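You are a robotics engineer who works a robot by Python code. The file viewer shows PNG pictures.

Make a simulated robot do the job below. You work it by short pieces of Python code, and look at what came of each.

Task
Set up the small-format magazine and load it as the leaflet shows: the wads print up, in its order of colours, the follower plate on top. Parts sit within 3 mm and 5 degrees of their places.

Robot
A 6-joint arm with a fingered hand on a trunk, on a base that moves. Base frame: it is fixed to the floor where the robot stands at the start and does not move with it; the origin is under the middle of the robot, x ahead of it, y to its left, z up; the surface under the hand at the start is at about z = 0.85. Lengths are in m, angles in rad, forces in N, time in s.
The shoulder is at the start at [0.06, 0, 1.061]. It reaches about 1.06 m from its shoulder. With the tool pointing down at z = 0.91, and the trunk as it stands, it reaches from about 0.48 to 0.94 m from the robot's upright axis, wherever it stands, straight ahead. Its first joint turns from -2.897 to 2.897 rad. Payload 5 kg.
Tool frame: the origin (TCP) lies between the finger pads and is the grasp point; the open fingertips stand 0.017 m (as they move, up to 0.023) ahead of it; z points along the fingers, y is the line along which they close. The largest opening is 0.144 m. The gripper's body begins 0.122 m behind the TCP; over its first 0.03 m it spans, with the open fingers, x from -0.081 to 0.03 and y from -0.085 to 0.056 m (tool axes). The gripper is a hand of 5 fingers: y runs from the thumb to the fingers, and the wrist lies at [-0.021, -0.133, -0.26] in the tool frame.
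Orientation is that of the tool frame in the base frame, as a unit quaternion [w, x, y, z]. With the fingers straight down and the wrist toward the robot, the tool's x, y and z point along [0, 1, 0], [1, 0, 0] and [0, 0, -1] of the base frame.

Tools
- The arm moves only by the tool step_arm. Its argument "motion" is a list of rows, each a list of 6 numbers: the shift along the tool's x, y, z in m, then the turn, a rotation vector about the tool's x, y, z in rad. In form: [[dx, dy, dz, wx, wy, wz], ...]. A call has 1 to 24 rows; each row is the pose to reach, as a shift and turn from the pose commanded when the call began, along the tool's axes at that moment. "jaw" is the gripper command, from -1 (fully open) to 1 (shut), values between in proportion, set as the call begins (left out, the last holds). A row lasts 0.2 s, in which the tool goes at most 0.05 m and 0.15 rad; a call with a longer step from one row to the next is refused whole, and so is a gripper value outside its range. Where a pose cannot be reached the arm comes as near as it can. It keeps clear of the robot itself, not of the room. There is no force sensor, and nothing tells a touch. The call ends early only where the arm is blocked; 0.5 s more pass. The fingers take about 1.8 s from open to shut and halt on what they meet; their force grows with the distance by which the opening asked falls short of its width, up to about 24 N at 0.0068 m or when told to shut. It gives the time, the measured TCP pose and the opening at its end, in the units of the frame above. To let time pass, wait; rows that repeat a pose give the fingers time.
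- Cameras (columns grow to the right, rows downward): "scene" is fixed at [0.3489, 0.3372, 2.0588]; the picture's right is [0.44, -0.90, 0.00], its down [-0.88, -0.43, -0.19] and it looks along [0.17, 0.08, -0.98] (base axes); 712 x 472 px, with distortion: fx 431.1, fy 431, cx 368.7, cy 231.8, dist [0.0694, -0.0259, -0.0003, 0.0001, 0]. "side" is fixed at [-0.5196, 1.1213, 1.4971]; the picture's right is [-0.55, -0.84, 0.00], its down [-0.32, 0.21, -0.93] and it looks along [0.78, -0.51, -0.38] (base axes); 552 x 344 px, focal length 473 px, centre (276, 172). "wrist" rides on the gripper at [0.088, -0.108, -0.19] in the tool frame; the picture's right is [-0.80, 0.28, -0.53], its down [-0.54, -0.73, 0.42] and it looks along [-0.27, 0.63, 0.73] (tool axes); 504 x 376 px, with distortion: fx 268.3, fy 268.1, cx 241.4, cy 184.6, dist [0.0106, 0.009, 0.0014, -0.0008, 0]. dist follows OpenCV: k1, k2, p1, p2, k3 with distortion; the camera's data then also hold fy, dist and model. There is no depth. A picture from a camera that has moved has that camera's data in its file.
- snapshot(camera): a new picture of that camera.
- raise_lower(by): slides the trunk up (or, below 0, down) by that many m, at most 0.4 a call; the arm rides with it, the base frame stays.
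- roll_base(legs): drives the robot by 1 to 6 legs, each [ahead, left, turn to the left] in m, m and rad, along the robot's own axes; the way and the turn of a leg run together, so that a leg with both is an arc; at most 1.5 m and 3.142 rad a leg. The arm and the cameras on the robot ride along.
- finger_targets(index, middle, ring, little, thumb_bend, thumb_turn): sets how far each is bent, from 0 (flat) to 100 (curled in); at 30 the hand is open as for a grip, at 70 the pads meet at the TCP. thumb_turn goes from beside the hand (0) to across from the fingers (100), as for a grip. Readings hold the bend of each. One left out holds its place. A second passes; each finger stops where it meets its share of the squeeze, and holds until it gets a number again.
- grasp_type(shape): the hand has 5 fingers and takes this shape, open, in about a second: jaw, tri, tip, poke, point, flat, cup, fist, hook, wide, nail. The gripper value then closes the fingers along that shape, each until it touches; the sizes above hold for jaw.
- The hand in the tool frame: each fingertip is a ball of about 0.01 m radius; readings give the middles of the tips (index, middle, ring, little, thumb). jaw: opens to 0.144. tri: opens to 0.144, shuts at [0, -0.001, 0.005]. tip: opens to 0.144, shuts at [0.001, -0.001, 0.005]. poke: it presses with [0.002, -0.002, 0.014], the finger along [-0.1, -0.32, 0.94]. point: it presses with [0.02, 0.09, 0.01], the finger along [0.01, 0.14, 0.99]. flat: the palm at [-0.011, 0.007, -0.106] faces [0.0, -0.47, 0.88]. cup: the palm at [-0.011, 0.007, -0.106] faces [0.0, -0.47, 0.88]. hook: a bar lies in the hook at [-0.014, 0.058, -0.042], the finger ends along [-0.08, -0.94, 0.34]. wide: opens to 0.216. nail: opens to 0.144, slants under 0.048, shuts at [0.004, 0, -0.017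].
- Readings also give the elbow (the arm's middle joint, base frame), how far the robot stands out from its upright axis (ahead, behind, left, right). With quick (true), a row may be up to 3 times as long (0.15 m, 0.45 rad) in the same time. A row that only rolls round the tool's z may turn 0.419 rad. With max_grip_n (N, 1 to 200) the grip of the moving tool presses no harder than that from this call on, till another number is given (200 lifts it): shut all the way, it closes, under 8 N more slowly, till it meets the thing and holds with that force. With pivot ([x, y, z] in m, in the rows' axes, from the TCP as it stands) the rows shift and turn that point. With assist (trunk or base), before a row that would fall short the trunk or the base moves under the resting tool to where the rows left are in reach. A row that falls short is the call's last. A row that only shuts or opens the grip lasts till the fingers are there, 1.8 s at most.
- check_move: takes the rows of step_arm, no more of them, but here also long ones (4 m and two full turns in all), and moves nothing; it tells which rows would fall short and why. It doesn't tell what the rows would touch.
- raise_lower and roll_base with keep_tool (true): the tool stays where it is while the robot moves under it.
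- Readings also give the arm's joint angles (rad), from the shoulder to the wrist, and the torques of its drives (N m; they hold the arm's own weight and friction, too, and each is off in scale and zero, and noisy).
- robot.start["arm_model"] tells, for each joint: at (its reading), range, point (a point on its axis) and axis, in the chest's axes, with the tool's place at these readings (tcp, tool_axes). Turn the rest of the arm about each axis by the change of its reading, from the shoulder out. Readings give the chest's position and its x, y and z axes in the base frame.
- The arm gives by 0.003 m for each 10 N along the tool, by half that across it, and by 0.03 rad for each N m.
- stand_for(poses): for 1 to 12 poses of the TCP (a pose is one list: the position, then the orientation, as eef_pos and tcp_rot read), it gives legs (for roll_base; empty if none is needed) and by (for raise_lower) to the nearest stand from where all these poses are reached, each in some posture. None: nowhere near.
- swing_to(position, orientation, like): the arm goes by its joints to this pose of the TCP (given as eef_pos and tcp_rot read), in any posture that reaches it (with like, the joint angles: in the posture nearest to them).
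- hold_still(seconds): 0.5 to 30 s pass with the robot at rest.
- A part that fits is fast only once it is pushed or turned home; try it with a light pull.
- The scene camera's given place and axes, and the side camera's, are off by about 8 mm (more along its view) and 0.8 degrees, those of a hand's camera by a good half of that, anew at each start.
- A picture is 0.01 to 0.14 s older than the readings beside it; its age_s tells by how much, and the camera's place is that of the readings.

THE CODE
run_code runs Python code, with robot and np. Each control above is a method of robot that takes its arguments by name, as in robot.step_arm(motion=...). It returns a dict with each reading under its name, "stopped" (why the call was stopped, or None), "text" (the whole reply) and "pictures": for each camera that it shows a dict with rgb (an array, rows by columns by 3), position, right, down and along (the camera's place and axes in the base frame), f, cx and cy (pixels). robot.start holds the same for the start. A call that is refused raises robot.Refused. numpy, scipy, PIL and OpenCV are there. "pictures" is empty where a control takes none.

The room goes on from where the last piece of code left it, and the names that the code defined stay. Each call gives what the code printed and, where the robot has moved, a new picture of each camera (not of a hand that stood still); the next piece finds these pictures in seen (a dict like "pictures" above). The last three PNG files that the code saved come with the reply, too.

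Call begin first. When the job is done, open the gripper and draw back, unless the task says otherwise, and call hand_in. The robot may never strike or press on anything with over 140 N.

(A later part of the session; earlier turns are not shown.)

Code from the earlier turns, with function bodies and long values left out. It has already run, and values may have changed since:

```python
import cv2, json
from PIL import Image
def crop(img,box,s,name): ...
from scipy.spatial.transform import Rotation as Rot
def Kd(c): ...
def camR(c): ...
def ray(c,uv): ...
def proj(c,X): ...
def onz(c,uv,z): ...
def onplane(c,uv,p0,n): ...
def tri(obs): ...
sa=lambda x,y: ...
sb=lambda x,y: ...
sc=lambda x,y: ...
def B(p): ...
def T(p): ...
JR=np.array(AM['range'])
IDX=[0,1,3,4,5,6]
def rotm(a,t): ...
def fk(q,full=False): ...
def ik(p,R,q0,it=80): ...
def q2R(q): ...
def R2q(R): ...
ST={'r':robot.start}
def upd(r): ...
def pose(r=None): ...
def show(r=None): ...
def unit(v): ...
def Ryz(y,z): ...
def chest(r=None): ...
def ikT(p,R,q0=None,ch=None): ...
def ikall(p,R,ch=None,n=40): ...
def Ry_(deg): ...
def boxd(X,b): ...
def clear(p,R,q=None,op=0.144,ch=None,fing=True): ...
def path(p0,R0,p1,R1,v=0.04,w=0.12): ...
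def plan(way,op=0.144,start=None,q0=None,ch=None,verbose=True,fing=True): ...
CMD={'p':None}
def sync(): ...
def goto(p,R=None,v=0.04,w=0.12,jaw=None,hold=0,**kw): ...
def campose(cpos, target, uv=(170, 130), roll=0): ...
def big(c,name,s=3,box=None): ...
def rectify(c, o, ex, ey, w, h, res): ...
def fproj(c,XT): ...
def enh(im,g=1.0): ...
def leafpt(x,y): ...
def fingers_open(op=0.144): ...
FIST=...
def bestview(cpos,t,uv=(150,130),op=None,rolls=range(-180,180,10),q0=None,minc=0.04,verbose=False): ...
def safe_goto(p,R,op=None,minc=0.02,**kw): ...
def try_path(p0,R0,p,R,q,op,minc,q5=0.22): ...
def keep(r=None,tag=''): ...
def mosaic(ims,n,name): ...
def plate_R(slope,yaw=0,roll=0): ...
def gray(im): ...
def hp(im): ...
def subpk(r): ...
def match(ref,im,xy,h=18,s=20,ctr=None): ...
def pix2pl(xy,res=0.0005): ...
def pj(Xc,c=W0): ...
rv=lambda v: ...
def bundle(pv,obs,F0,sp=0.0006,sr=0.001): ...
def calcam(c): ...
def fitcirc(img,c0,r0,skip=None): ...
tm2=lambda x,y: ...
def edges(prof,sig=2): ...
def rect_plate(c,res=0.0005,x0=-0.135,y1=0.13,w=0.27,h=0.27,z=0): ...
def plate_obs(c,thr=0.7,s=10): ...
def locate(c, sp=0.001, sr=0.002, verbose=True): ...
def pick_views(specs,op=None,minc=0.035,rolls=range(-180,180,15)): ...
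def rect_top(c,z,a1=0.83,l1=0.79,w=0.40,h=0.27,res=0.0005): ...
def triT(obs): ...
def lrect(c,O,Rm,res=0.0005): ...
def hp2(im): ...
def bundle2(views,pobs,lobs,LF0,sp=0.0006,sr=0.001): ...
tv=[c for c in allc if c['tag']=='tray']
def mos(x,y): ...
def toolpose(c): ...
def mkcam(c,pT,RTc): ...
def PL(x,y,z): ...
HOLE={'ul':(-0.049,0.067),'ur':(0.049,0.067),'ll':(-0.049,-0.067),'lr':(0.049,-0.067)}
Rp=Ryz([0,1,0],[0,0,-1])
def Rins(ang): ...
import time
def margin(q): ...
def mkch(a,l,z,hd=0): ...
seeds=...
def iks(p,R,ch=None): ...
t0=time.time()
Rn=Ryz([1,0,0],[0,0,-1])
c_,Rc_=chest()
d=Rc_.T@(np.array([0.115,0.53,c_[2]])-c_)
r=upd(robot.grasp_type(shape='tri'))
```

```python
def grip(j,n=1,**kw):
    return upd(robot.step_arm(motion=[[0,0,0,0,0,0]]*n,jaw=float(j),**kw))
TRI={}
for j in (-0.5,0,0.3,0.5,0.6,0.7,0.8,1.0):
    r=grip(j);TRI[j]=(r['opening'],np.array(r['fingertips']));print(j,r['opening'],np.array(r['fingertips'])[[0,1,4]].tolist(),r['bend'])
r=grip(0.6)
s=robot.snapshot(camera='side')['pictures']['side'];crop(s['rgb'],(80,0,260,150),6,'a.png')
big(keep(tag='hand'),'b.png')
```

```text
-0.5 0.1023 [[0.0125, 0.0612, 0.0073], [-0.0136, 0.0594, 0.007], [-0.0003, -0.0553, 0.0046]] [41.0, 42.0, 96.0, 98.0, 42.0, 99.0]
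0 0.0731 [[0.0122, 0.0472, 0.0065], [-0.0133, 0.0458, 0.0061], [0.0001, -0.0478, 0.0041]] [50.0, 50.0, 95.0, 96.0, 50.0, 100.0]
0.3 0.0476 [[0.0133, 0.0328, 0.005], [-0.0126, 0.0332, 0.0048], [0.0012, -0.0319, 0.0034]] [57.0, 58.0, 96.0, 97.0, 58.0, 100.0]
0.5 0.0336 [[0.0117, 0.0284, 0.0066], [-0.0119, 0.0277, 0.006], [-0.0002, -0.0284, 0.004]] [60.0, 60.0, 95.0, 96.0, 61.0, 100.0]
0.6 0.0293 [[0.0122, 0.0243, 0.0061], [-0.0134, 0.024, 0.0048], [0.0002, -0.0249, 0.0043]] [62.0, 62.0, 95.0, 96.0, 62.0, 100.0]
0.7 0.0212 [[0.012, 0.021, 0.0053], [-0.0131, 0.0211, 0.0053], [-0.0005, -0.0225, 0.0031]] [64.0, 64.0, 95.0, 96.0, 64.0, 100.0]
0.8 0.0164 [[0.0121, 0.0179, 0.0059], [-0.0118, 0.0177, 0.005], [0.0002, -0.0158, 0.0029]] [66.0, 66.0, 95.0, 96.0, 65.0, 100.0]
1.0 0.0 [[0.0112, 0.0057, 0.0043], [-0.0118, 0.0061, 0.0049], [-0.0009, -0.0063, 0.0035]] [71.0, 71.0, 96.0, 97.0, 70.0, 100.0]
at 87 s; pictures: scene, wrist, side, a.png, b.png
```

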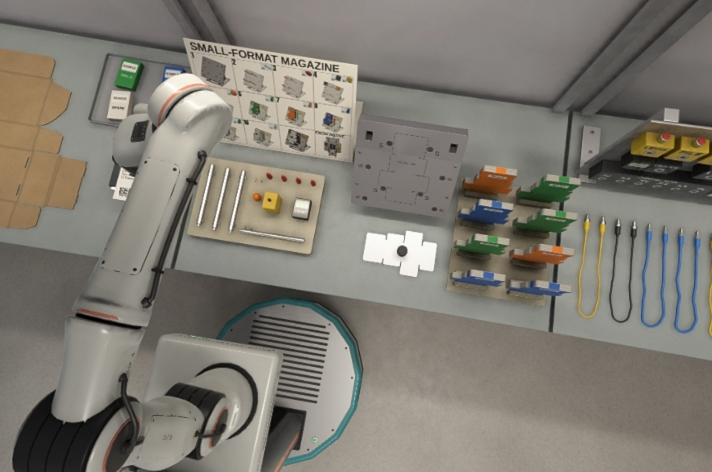

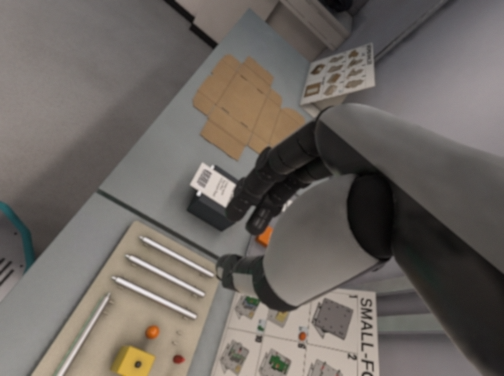

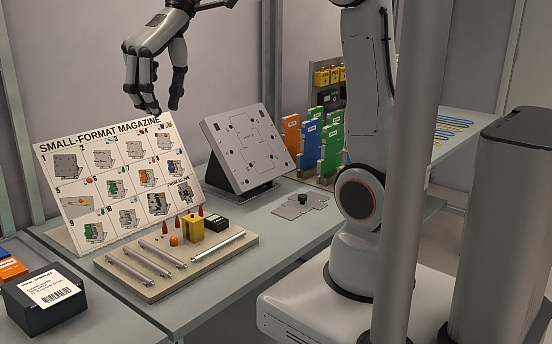

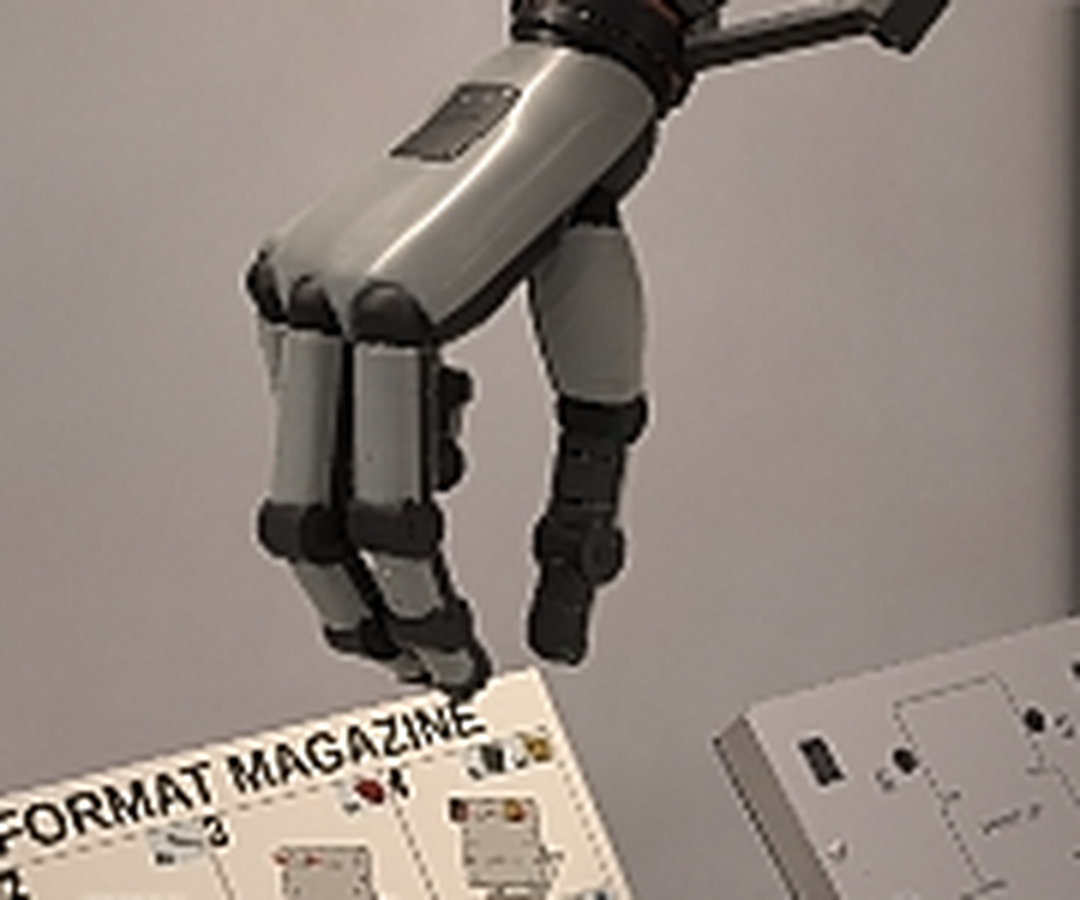

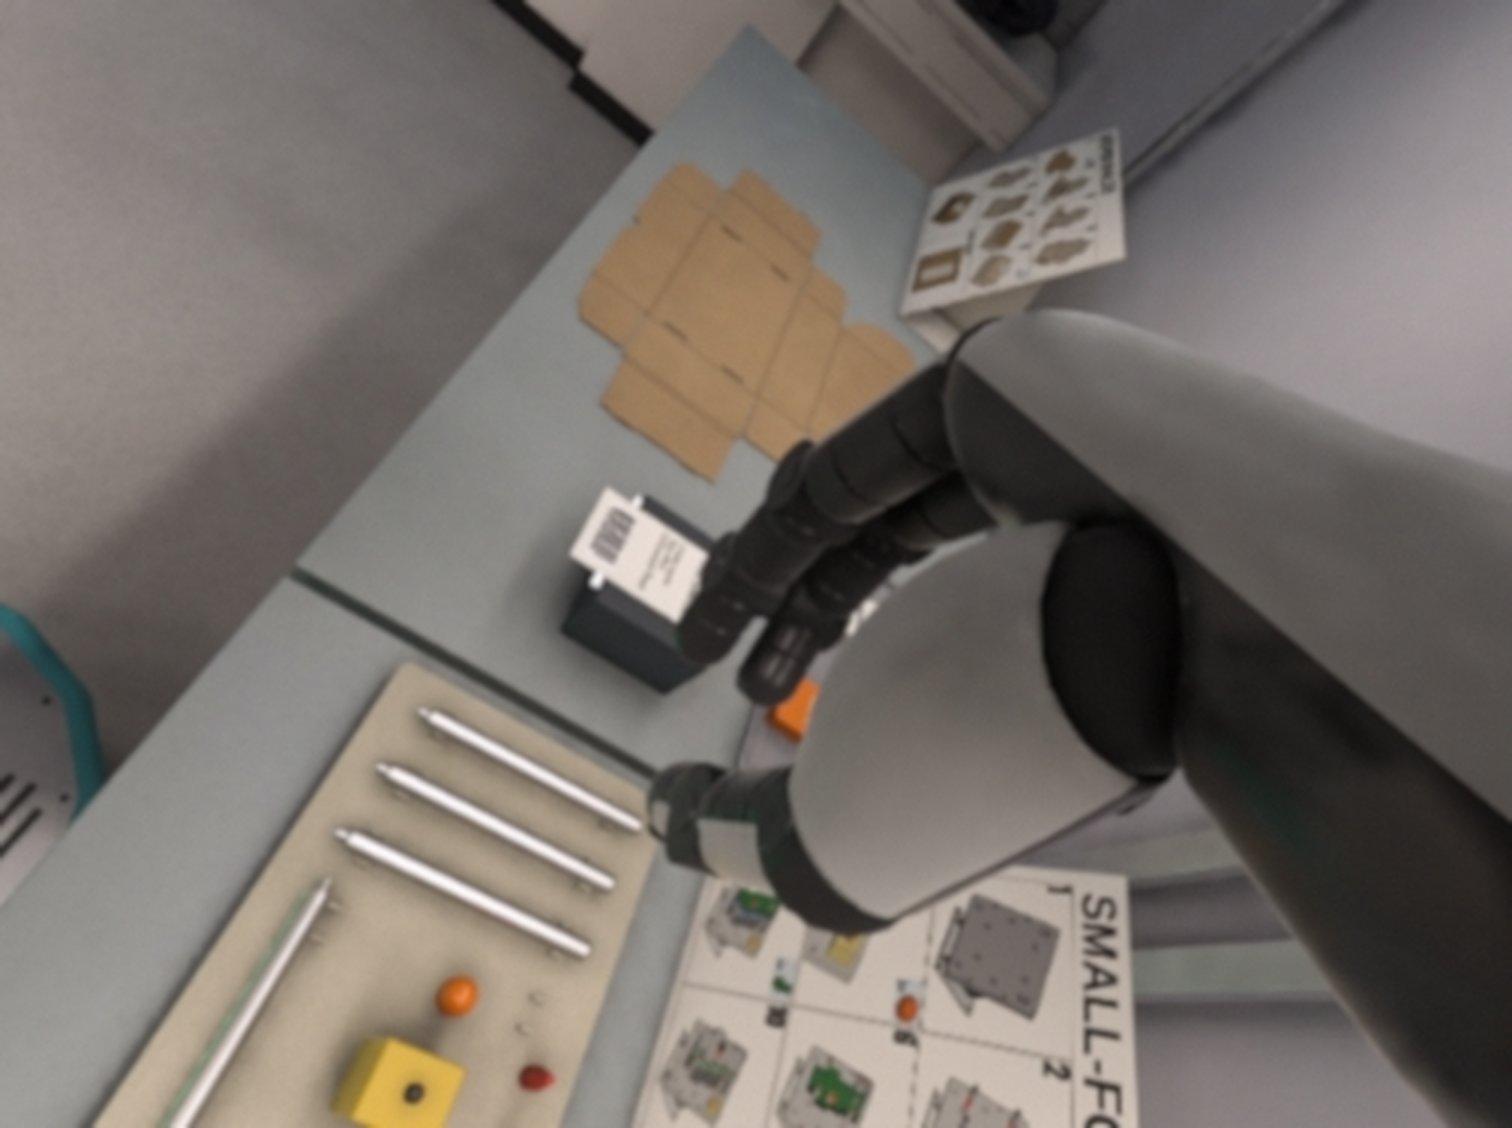

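```python
def fingers_open(op=0.144):
    if op is None:return FIST
    h=op/2+0.01
    return np.array([[0.012,h,0.005,0.0095],[-0.012,h,0.005,0.0095],[0,-h,0.004,0.0095],
      [0.012,h+0.018,-0.014,0.011],[-0.012,h+0.018,-0.014,0.011],[0.011,h*0.6+0.045,-0.04,0.013],[-0.013,h*0.6+0.045,-0.04,0.013],[0.01,h*0.3+0.048,-0.075,0.012],[-0.013,h*0.3+0.048,-0.075,0.012],
      [0,-h-0.01,-0.022,0.014],[0,-h*0.7-0.022,-0.055,0.016],[0,-h*0.4-0.035,-0.085,0.019],
      [-0.037,0.035,-0.06,0.014],[-0.058,0.028,-0.07,0.014],[-0.036,-0.005,-0.07,0.014],[-0.054,-0.008,-0.08,0.014]])
def cyl_pts(p0,p1,r,c):
    # silhouette of a cylinder as seen from camera c
    o=T(c['position']);d=unit(p1-p0);v=o-p0;v=v-d*(v@d);D=np.linalg.norm(v);v/=D;w=np.cross(d,v)
    out=[]
    for s in (1,-1):
        off=r*(v*r/D+s*w*np.sqrt(1-(r/D)**2));out.append(np.array([p0+(p1-p0)*t+off for t in np.linspace(0,1,20)]))
    for pe in (p0,p1):out.append(np.array([pe+r*(v*np.cos(a)+w*np.sin(a)) for a in np.linspace(0,2*np.pi,30)]))
    return out
def overlay(c,lines,name,box=None,s=4,g=0.8,col=(0,255,0),ret=False):
    img=enh(c['rgb'],g);box=box or (0,0,img.shape[1],img.shape[0]);x0,y0,x1,y1=box
    im=np.array(Image.fromarray(img[y0:y1,x0:x1]).resize((int((x1-x0)*s),int((y1-y0)*s)),Image.BICUBIC))
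    for L in lines:
        uv=(fproj(c,L)-[x0,y0]+0.5)*s-0.5
        cv2.polylines(im,[np.round(uv*16).astype(np.int32)],False,col,1,cv2.LINE_AA,4)
    if ret:return im
    Image.fromarray(im).save(name)
def rodlines(e,d,c):
    # e: centre of the plain end, d: unit vector toward the stud
    return cyl_pts(e,e+d*0.175,0.0065,c)+cyl_pts(e+d*0.175,e+d*0.183,0.0035,c)
Rpick=Ryz([0,1,0],[0,np.sin(np.radians(3.5)),-np.cos(np.radians(3.5))])
grip(0.66)
safe_goto([0.640,0.731,0.98],Rpick,op=0.025,hold=1)
c=calcam(keep(tag='pick'))
RODS=[(np.array([0.769,0.731,0.8765]),np.array([-1.,0,0])),(np.array([0.764,0.6855,0.8765]),np.array([-1.,0,0])),(np.array([0.764,0.640,0.8765]),np.array([-1.,0,0])),(np.array([0.591,0.433,0.8765]),np.array([0,1.,0]))]
overlay(c,sum([rodlines(e,d,c) for e,d in RODS],[]),'a.png',(60,180,360,376),5);show()
overlay(tv[3],sum([rodlines(e,d,tv[3]) for e,d in RODS],[]),'b.png',(0,70,260,280),6)
```

```text
t 91.0 p [0.6396 0.733  0.9806] x [-1.      0.0016 -0.0006] y [0.0016 0.9983 0.0585] z [ 0.0007  0.0585 -0.9983] open 0.0261 q [-0.11, 0.346, 0.0, 1.958, 0.578, 1.145, -2.351]
at 91 s; pictures: scene, wrist, side, a.png, b.png
```

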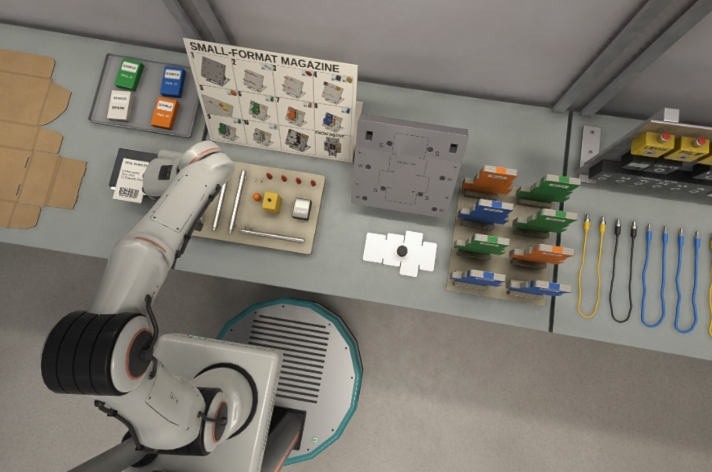

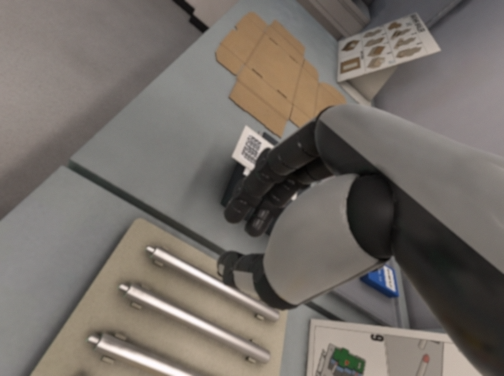

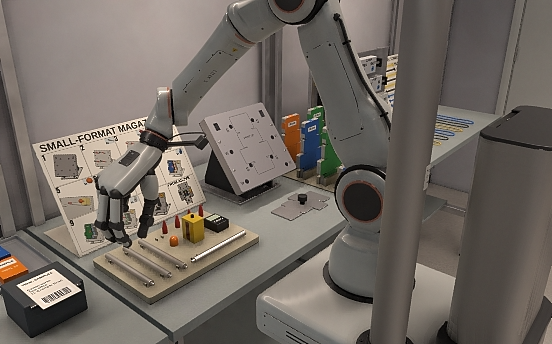

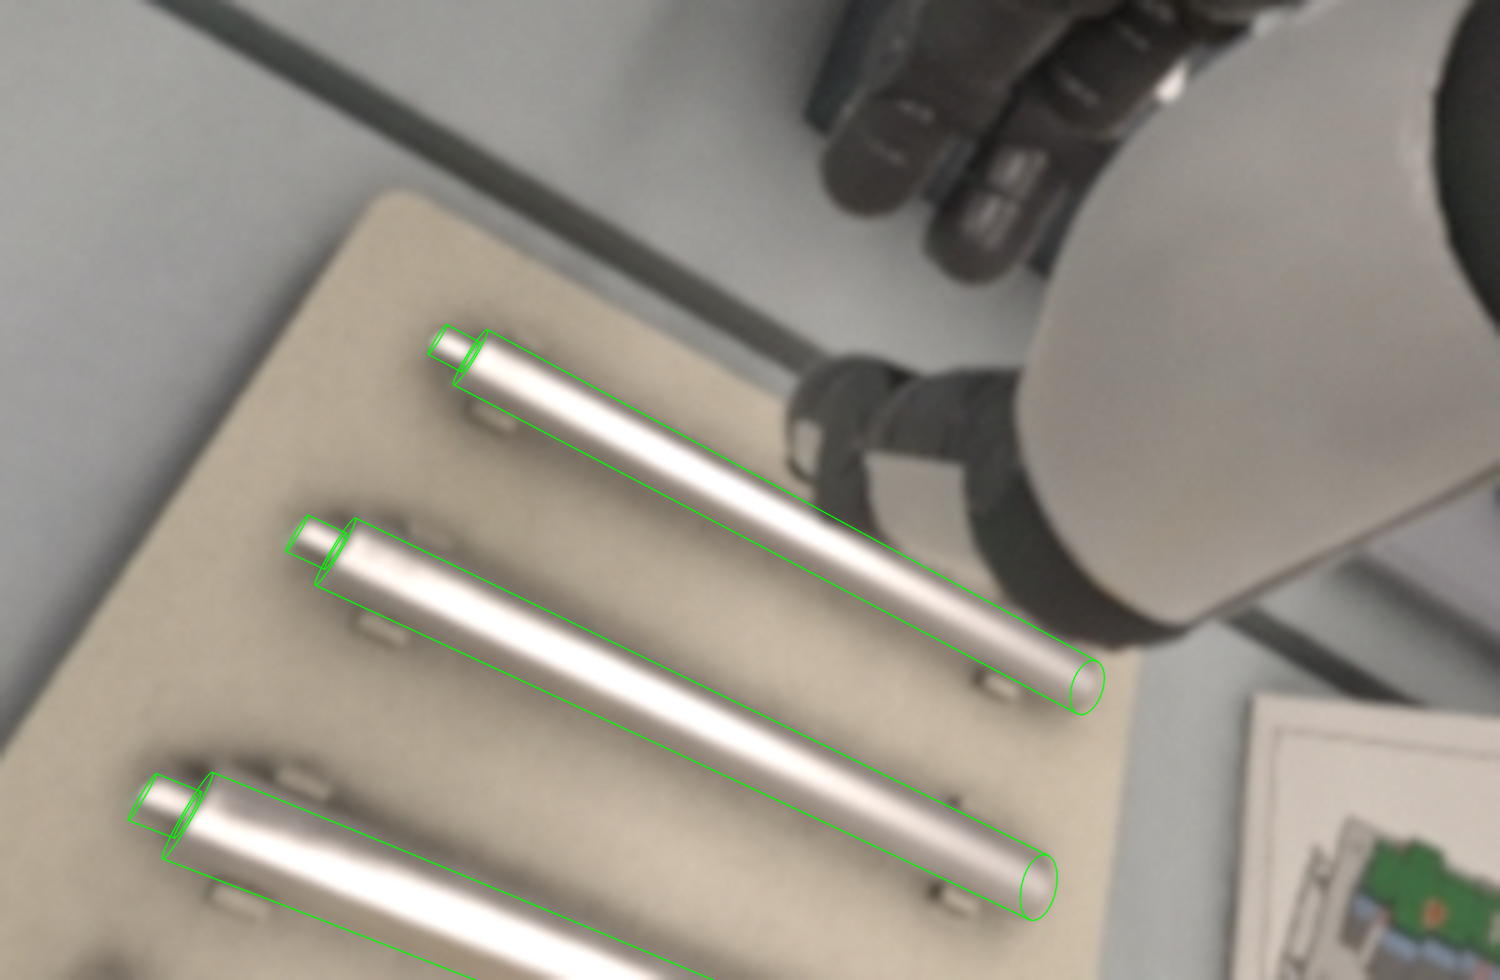

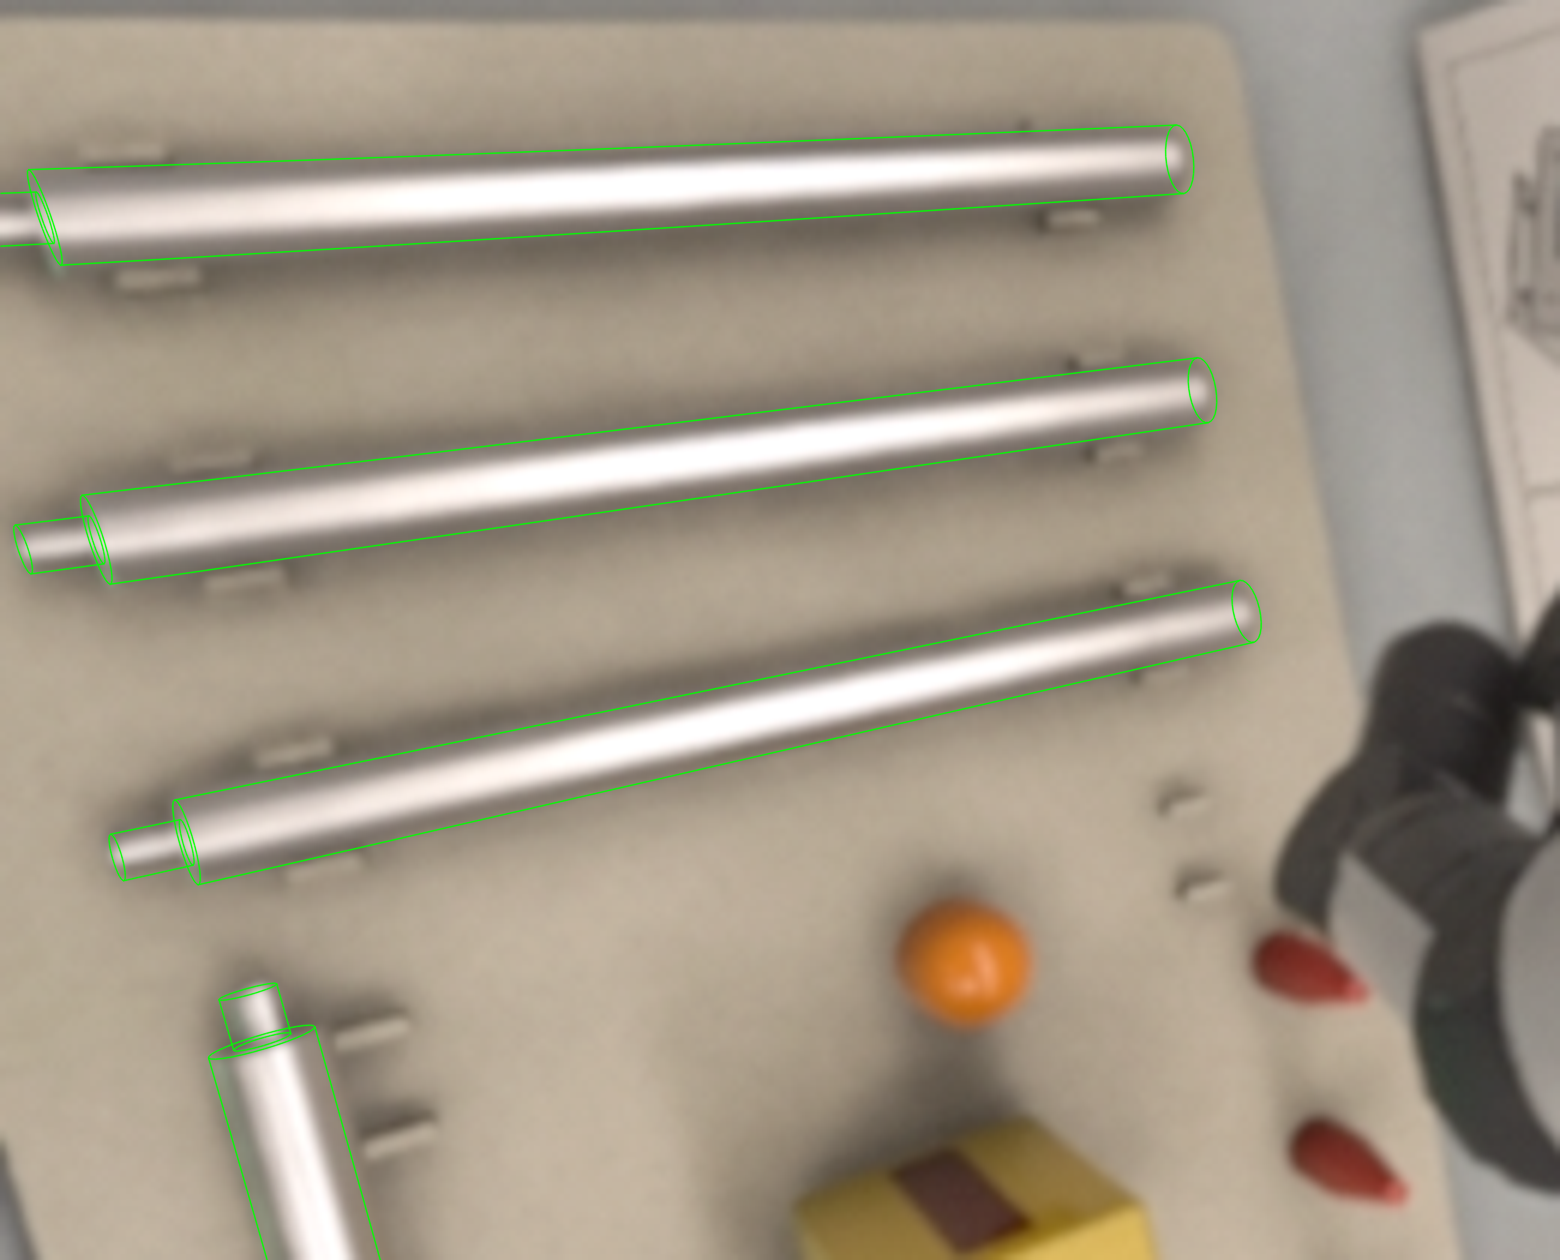

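```python
def meas(loc=False,tag='m',verbose=False):
    c=keep(tag=tag)
    if loc: cc=locate(c,verbose=verbose)
    else:
        cc=calcam(c);cc['tp'],cc['tR']=toolpose(c)
    return cc
def resync(cc,gain=0.7):
    dp=cc['tp']-CMD['p'];dr=Rot.from_matrix(cc['tR']@CMD['R'].T).as_rotvec()
    CMD['p']=CMD['p']+gain*dp;CMD['R']=rv(gain*dr)@CMD['R'];return dp*1000,np.degrees(dr)
def fine(p,R,loc=False,gain=0.7,v=0.02,n=1,**kw):
    goto(p,R,v=v,hold=1,**kw)
    for i in range(n):
        cc=meas(loc);e=resync(cc,gain);goto(p,R,hold=1)
    cc=meas(loc);print('fine err',np.round((cc['tp']-p)*1000,2),np.round(np.degrees(Rot.from_matrix(cc['tR']@R.T).as_rotvec()),2))
    return cc
cc=fine(np.array([0.640,0.731,0.905]),Rpick)
goto([0.640,0.731,0.8855],v=0.008,hold=1);c=meas();print(c['tp'],c['tips'][[0,1,4]],ST['r']['joint torques'])
overlay(c,sum([rodlines(e,d,c) for e,d in RODS[:2]],[]),'a.png',(130,150,400,376),5)
```

```text
fine err [-0.44  0.69  0.07] [ 0.25  0.09 -0.11]
[0.6416 0.731  0.8885] [[ 0.0124  0.0219  0.0051]
 [-0.0132  0.0221  0.0048]
 [ 0.     -0.0234  0.0037]] [0.22, -25.84, 0.92, -13.16, 1.42, 1.03, 0.03]
at 95 s; pictures: scene, wrist, side, a.png
```

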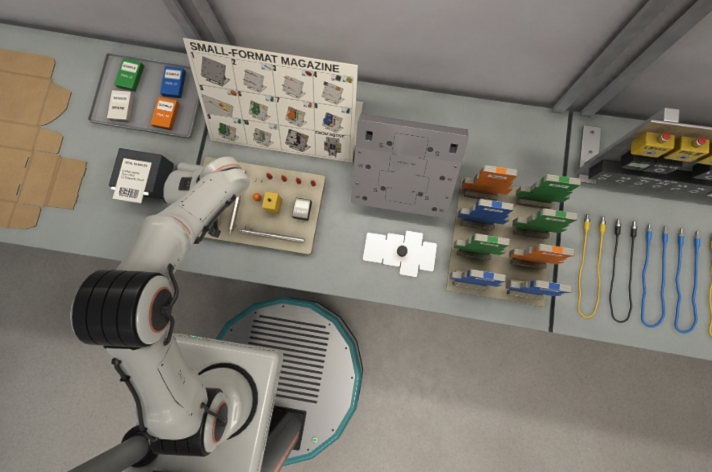

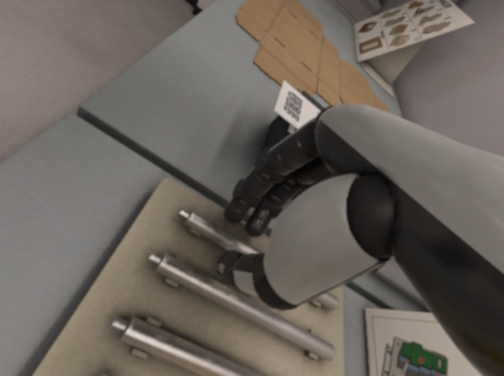

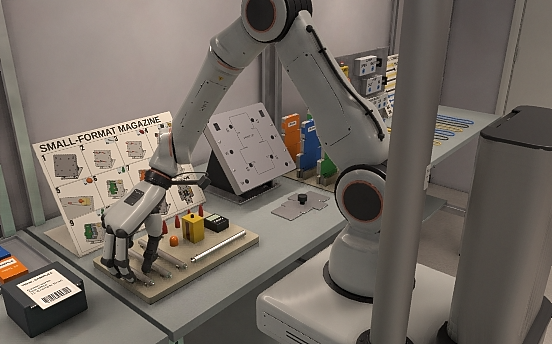

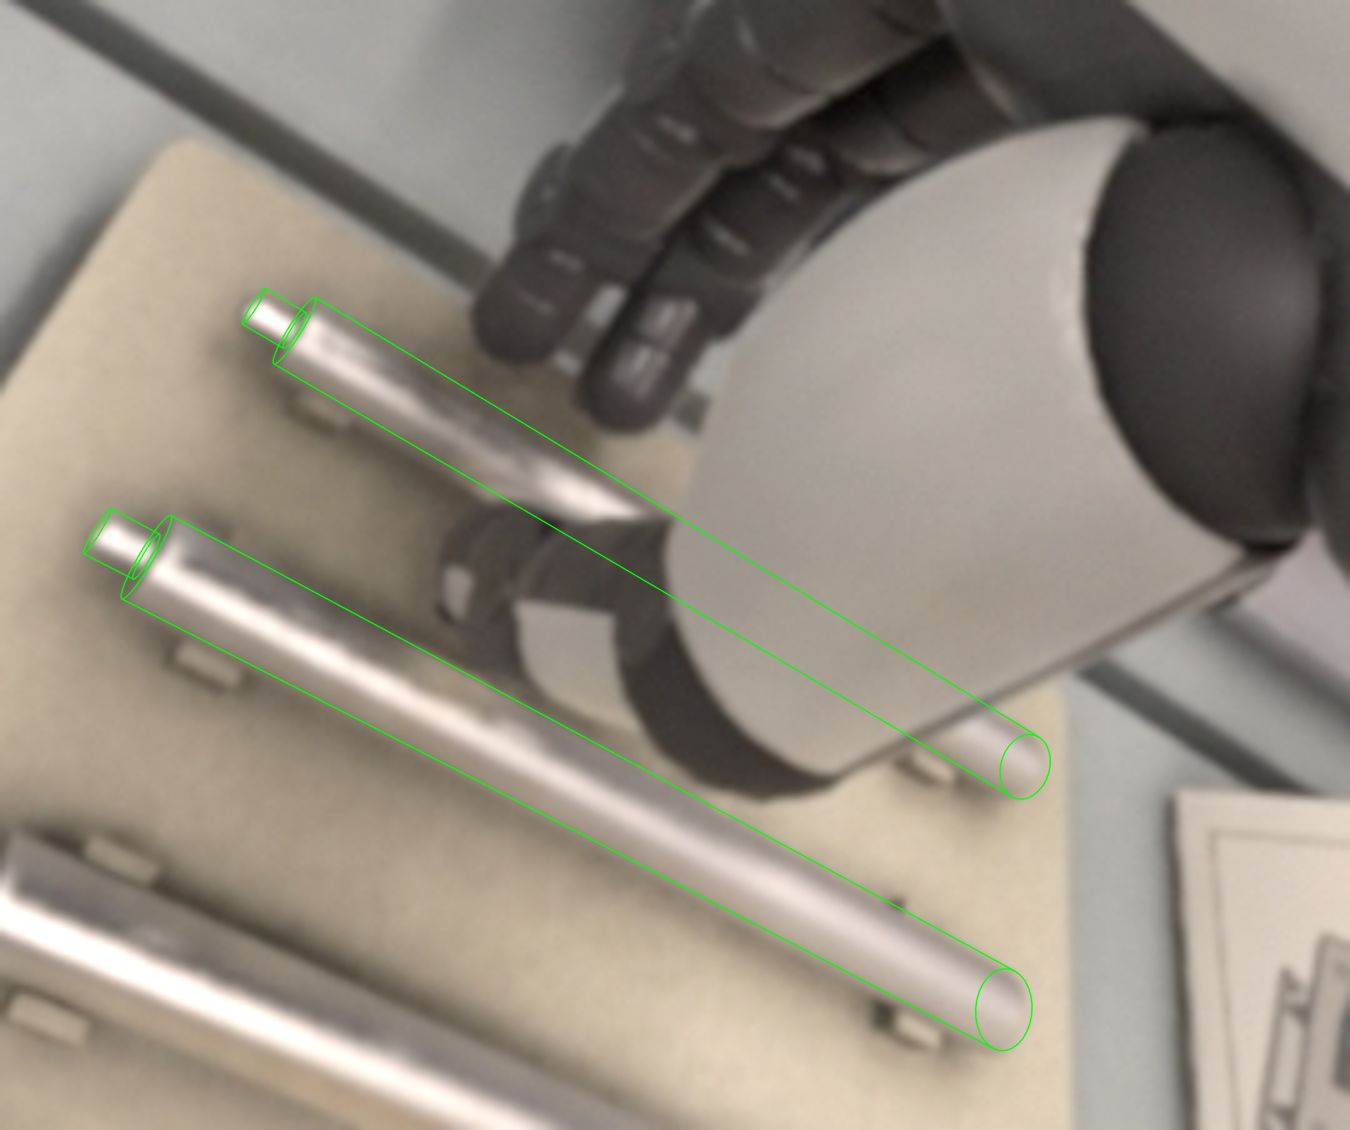

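```python
def tq(): return np.array(ST['r']['joint torques'])
def jacT(q=None):
    q=np.array(ST['r']['joint angles']) if q is None else q
    M,ps,axs=fk(q,True);c,Rc=chest()
    return np.vstack([Rc@np.cross(axs,M[:3,3]-ps).T,Rc@axs.T])
def force(t0,t1=None):
    # external force on the TCP from the change of the drive torques
    t1=tq() if t1 is None else t1;J=jacT()[:3]
    return -np.linalg.lstsq(J.T,(t1-t0)[IDX],rcond=None)[0]
goto([0.640,0.731,0.897],hold=1)
t0_=None
for z in (0.894,0.892,0.890,0.889,0.888,0.887,0.886,0.885):
    goto([0.640,0.731,z],hold=1);c=meas()
    if t0_ is None:t0_=tq()
    print(z,c['tp'],np.round(np.degrees(Rot.from_matrix(c['tR']@Rpick.T).as_rotvec()),2),tq(),np.round(force(t0_),1),c['tips'][[0,1,4],2])
```

```text
0.894 [0.6418 0.7323 0.8946] [ 0.15  0.16 -0.07] [  1.56 -29.7    0.96 -16.44   1.96   1.65   0.05] [-0. -0. -0.] [0.0051 0.0048 0.0037]
0.892 [0.6408 0.7304 0.8923] [ 0.14  0.15 -0.08] [  1.85 -29.68   1.04 -16.18   1.99   1.61   0.05] [ 0.4  0.7 -0.2] [0.0051 0.0048 0.0041]
0.89 [0.6402 0.7317 0.8894] [ 0.15  0.18 -0.09] [  1.28 -29.76   1.12 -16.67   1.99   1.63   0.03] [-0.4 -0.7  0.2] [0.0051 0.0048 0.0041]
0.889 [0.6418 0.7315 0.8894] [ 0.12  0.2  -0.14] [  1.08 -29.13   1.06 -16.46   1.8    1.56   0.05] [-0.5 -1.1  1.5] [0.0051 0.0048 0.0041]
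0.888 [0.6426 0.7321 0.8888] [ 0.09  0.09 -0.12] [  2.13 -28.31   1.   -16.08   1.85   1.6    0.01] [-0.5  0.5  2.7] [0.0051 0.0048 0.0043]
0.887 [0.6408 0.7316 0.8888] [-0.06  0.07 -0.12] [  1.11 -26.59   0.92 -13.97   1.34   1.26   0.03] [ 1.7 -0.2  5.6] [0.0051 0.0048 0.0043]
0.886 [0.641  0.7315 0.889 ] [-0.06  0.15 -0.14] [  1.7  -26.33   1.05 -14.06   1.07   0.99  -0.04] [1.2 0.8 6.2] [0.0051 0.0048 0.0043]
0.885 [0.6411 0.7318 0.8891] [-0.05  0.14 -0.14] [  2.2  -26.09   1.06 -13.66   1.05   0.83  -0.07] [1.6 1.9 6.5] [0.0051 0.0048 0.0043]
at 101 s; pictures: scene, wrist, side
```

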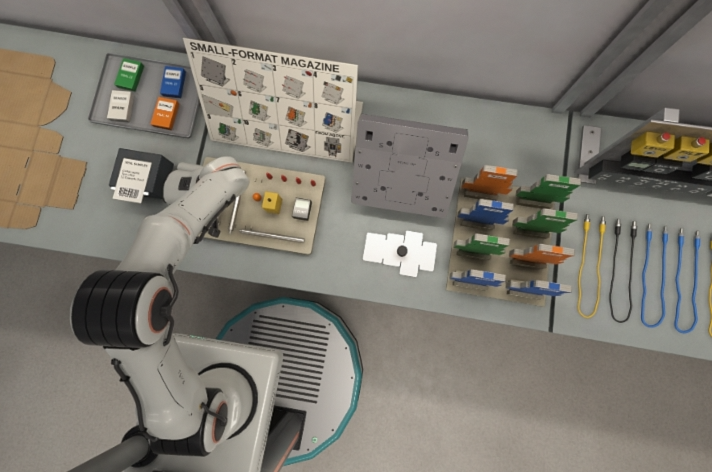

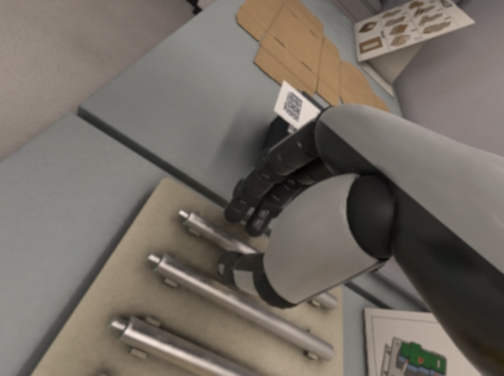

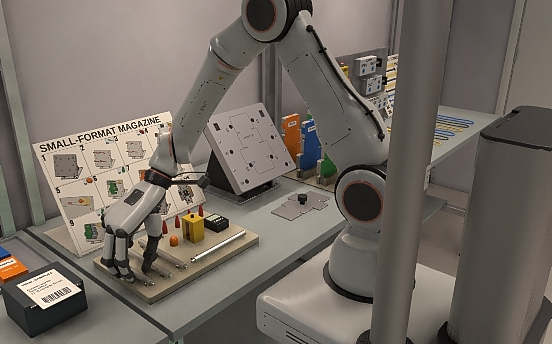

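```python
def Rtilt(t): return Ryz([0,1,0],[0,np.sin(np.radians(t)),-np.cos(np.radians(t))])
for tilt in (0,-3):
    Rk=Rtilt(tilt);goto([0.640,0.731,0.897],Rk,hold=1);t0_=None
    for z in (0.893,0.890,0.888,0.887,0.886,0.885,0.884):
        goto([0.640,0.731,z],hold=1);c=meas()
        if t0_ is None:t0_=tq()
        print(tilt,z,c['tp'],np.round(np.degrees(Rot.from_matrix(c['tR']@Rk.T).as_rotvec()),2),np.round(force(t0_),1),c['tips'][[0,1,4],2])
goto([0.640,0.731,0.893])
```

```text
0 0.893 [0.6421 0.7315 0.8942] [ 0.42  0.18 -0.14] [-0. -0. -0.] [0.0051 0.0048 0.0038]
0 0.89 [0.6408 0.7321 0.8903] [ 0.43  0.16 -0.1 ] [-0.9 -2.5  2.7] [0.0051 0.0048 0.0038]
0 0.888 [0.6417 0.7319 0.8878] [ 0.39  0.16 -0.16] [-0.7 -1.   1.1] [0.0051 0.0048 0.0038]
0 0.887 [0.6403 0.731  0.8871] [ 0.36  0.19 -0.09] [-0.7 -0.8  4.4] [0.0051 0.0048 0.0038]
0 0.886 [0.6407 0.7299 0.8867] [ 0.33  0.2  -0.17] [-0.4 -1.3  6.5] [0.0051 0.0048 0.0042]
0 0.885 [0.6412 0.73   0.8877] [ 0.02  0.24 -0.19] [-0.1 -0.5  9.7] [0.0051 0.0048 0.0042]
0 0.884 [0.6415 0.7299 0.8872] [ 0.02  0.32 -0.22] [ 0.6 -0.8 10.1] [0.0051 0.0048 0.0042]
-3 0.893 [0.6415 0.7306 0.8918] [ 0.14  0.13 -0.09] [-0. -0. -0.] [0.0051 0.0048 0.0039]
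-3 0.89 [0.6405 0.7309 0.8895] [ 0.12  0.12 -0.09] [ 1.1 -0.2 -2.5] [0.0051 0.0048 0.0039]
-3 0.888 [0.6401 0.7313 0.8871] [ 0.2   0.07 -0.04] [ 0.9  1.5 -2.2] [0.0051 0.0048 0.0039]
-3 0.887 [0.6402 0.7318 0.8875] [0.38 0.06 0.02] [ 0.4 -0.   2.3] [0.0055 0.0048 0.0039]
-3 0.886 [0.6397 0.7315 0.8874] [0.38 0.18 0.01] [-0.5 -0.2  3.4] [0.0058 0.0048 0.0039]
-3 0.885 [0.6412 0.732  0.8881] [0.52 0.18 0.03] [1.7 0.5 5. ] [0.0058 0.0048 0.0039]
-3 0.884 [0.6417 0.7311 0.8882] [ 0.58  0.05 -0.09] [2.4 0.8 8.5] [0.0058 0.0048 0.0039]
at 113 s; pictures: scene, wrist, side
```

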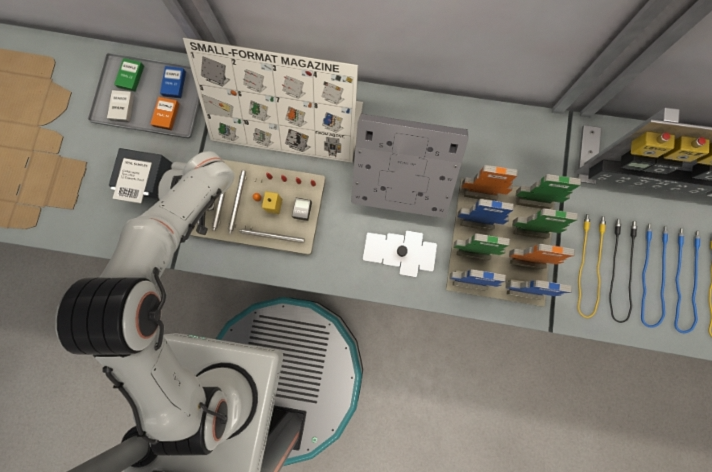

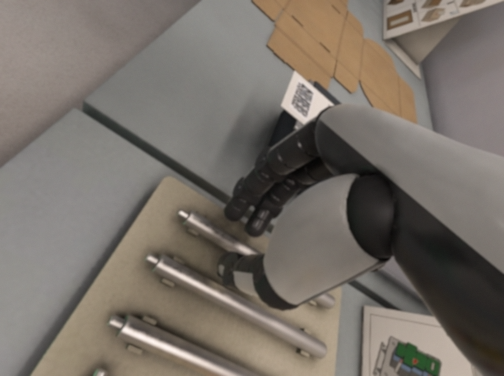

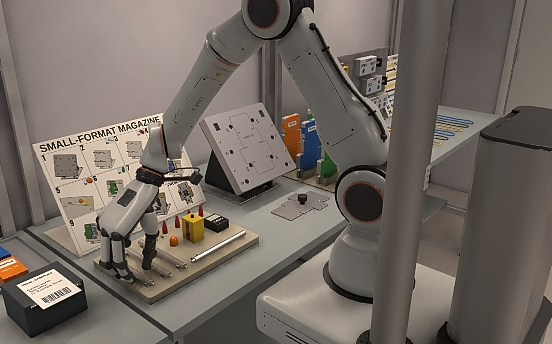

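```python
Rpick=Rtilt(-1)
goto([0.640,0.731,0.893],Rpick);goto([0.640,0.731,0.8865],hold=1)
r=grip(1.0,max_grip_n=200);print(r['opening'],np.array(r['fingertips'])[[0,1,4]],r['bend'])
c0=meas();print(c0['tp'])
goto([0.640,0.731,0.91],v=0.008,hold=1);c=meas();print(ST['r']['opening'],c['tips'][[0,1,4]])
e0=c0['tR'].T@(np.array([0.769,0.731,0.8775])-c0['tp']);d0=c0['tR'].T@np.array([-1.,0,0]);print(e0,d0)
overlay(c,rodlines(c['tp']+c['tR']@e0,c['tR']@d0,c),'a.png',(150,170,380,340),6)
s=robot.snapshot(camera='side')['pictures']['side'];crop(s['rgb'],(80,170,240,310),7,'b.png')
```

```text
0.0102 [[ 0.0125  0.0135  0.0048]
 [-0.012   0.0137  0.0047]
 [ 0.0004 -0.0157  0.0039]] [68.0, 68.0, 96.0, 97.0, 67.0, 100.0]
[0.6413 0.7318 0.8865]
0.0 [[ 0.0118  0.0069  0.0056]
 [-0.0117  0.0059  0.006 ]
 [-0.0001 -0.0086  0.0044]]
[-0.1277 -0.0005  0.0091] [ 1.     -0.0006 -0.0004]
at 117 s; pictures: scene, wrist, side, a.png, b.png
```

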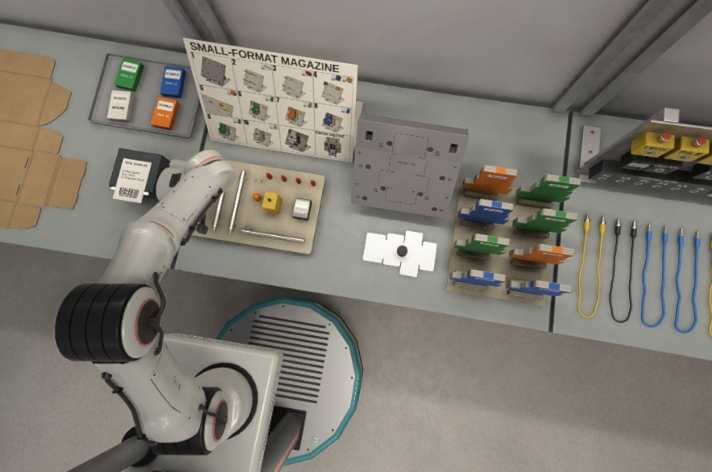

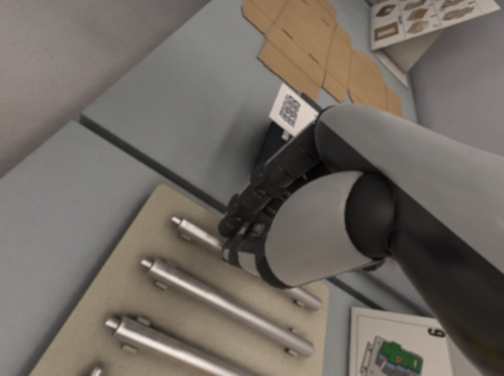

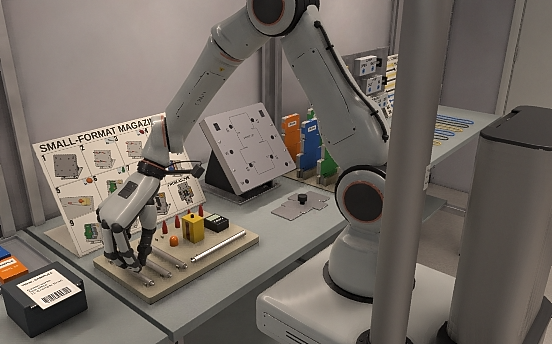

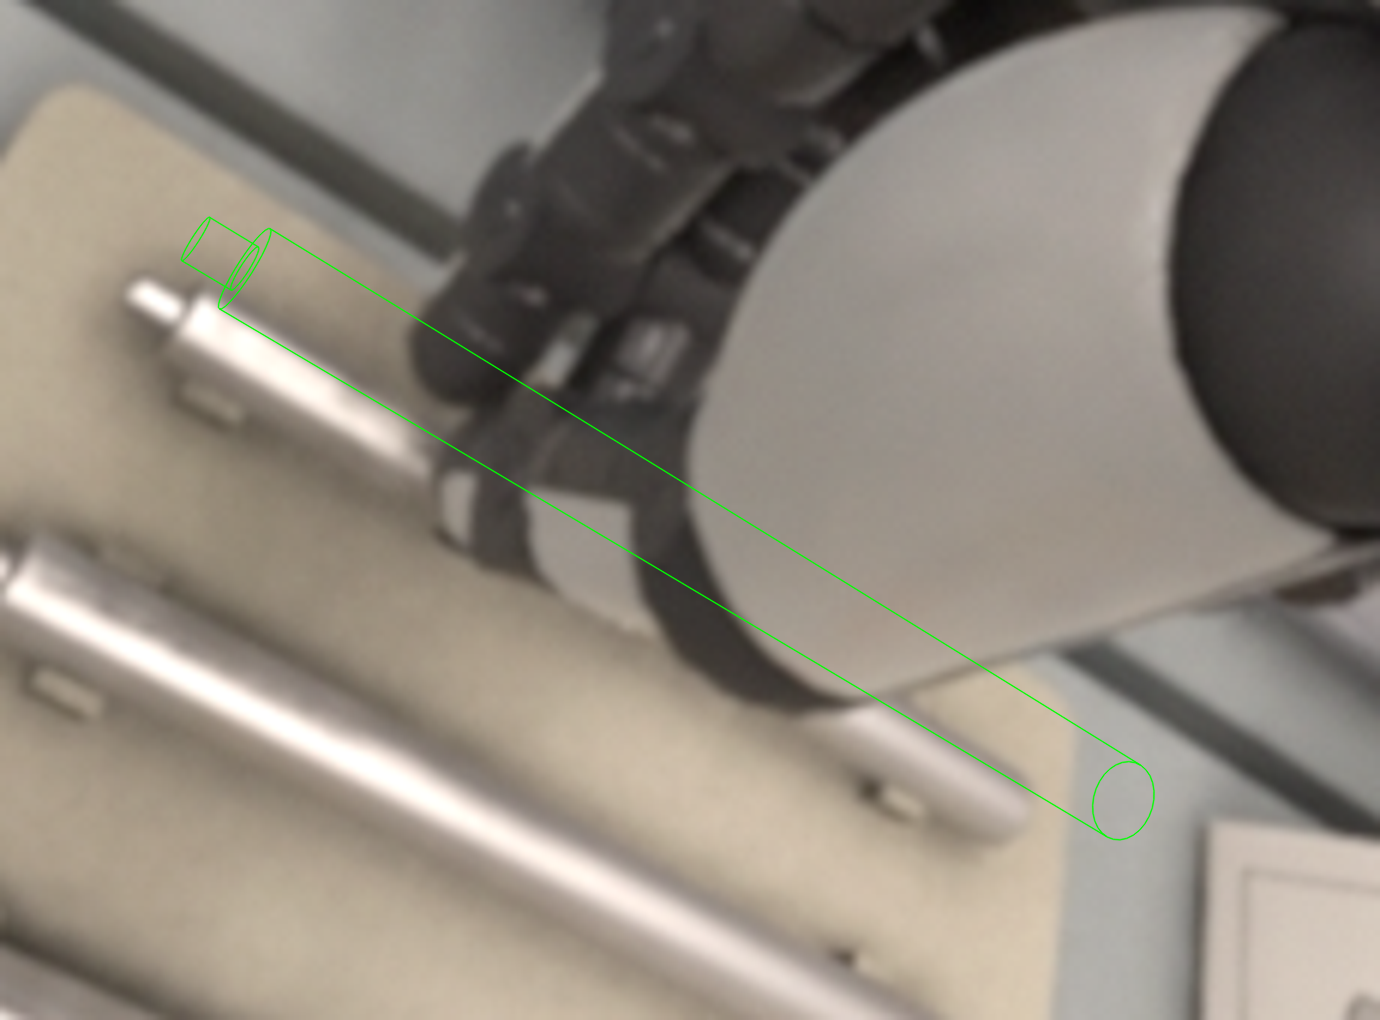

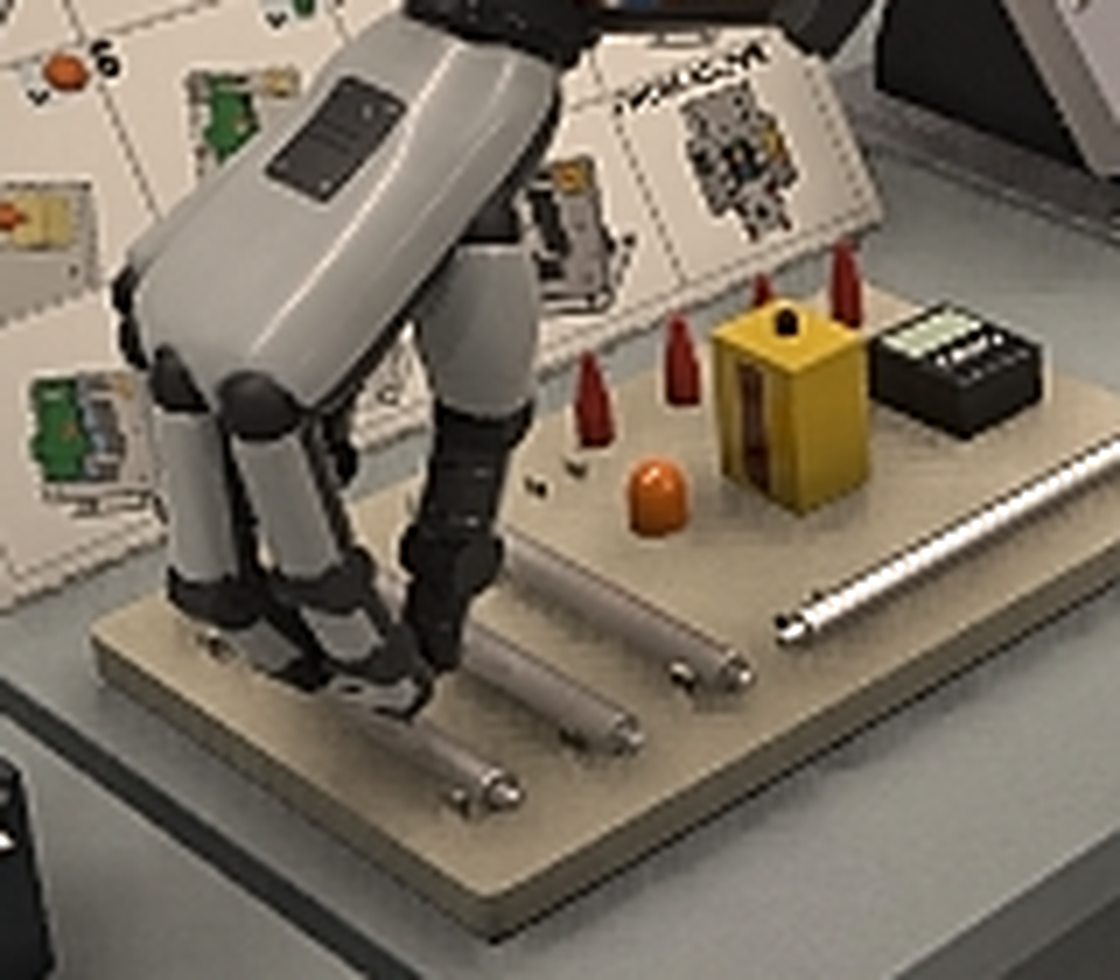

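```python
goto([0.60,0.70,1.10],Rtilt(0))
r=upd(robot.grasp_type(shape='nail'));print(r['fingertips'],r['bend'],r['opening'])
NAIL={}
for j in (0,0.3,0.4,0.5,0.6,0.7,0.8,0.9,1.0):
    r=grip(j);NAIL[j]=(r['opening'],np.array(r['fingertips']));print(j,r['opening'],np.array(r['fingertips'])[[0,1,4]].tolist(),r['bend'])
r=grip(0.68)
s=robot.snapshot(camera='side')['pictures']['side'];crop(s['rgb'],(80,50,240,200),7,'a.png')
overlay(keep(tag='hand'),[],'b.png',(170,130,400,330),6,g=0.6)
```

```text
[[0.001, 0.0799, 0.0037], [-0.0134, -0.0056, -0.0662], [-0.0348, -0.0101, -0.0812], [-0.0513, -0.0111, -0.0926], [0.0004, -0.0778, 0.0046]] [31.0, 92.0, 96.0, 98.0, 34.0, 98.0] 0.1371
0 0.0717 [[-0.0002, 0.0448, 0.0059], [-0.0132, -0.0055, -0.0671], [-0.0003, -0.0465, 0.0043]] [50.0, 93.0, 95.0, 96.0, 52.0, 100.0]
0.3 0.0505 [[0.0017, 0.0345, -0.014], [-0.0132, -0.0055, -0.0671], [0.0024, -0.0357, -0.0158]] [64.0, 93.0, 95.0, 96.0, 47.0, 100.0]
0.4 0.0402 [[0.0022, 0.0317, -0.0155], [-0.0132, -0.0055, -0.0671], [0.0021, -0.0326, -0.0174]] [69.0, 93.0, 95.0, 96.0, 48.0, 100.0]
0.5 0.0343 [[0.0028, 0.0274, -0.0151], [-0.0129, -0.0045, -0.067], [0.0023, -0.0291, -0.018]] [71.0, 93.0, 95.0, 96.0, 48.0, 100.0]
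0.6 0.0268 [[0.0027, 0.0252, -0.0156], [-0.0129, -0.0045, -0.067], [0.0028, -0.0254, -0.0176]] [71.0, 93.0, 95.0, 96.0, 48.0, 100.0]
0.7 0.0195 [[0.0042, 0.0208, -0.0167], [-0.0129, -0.0045, -0.067], [0.0026, -0.0209, -0.0176]] [72.0, 93.0, 95.0, 96.0, 48.0, 100.0]
0.8 0.0128 [[0.0041, 0.0171, -0.0156], [-0.0122, -0.0065, -0.0676], [0.0029, -0.0161, -0.018]] [73.0, 93.0, 96.0, 96.0, 51.0, 100.0]
0.9 0.0076 [[0.0055, 0.0136, -0.0153], [-0.0124, -0.0063, -0.0674], [0.0036, -0.0147, -0.0187]] [74.0, 93.0, 95.0, 96.0, 53.0, 100.0]
1.0 0.0 [[0.0057, 0.0085, -0.0162], [-0.0127, -0.0061, -0.0706], [0.0029, -0.0085, -0.0189]] [75.0, 95.0, 96.0, 98.0, 58.0, 100.0]
at 132 s; pictures: scene, wrist, side, a.png, b.png
```

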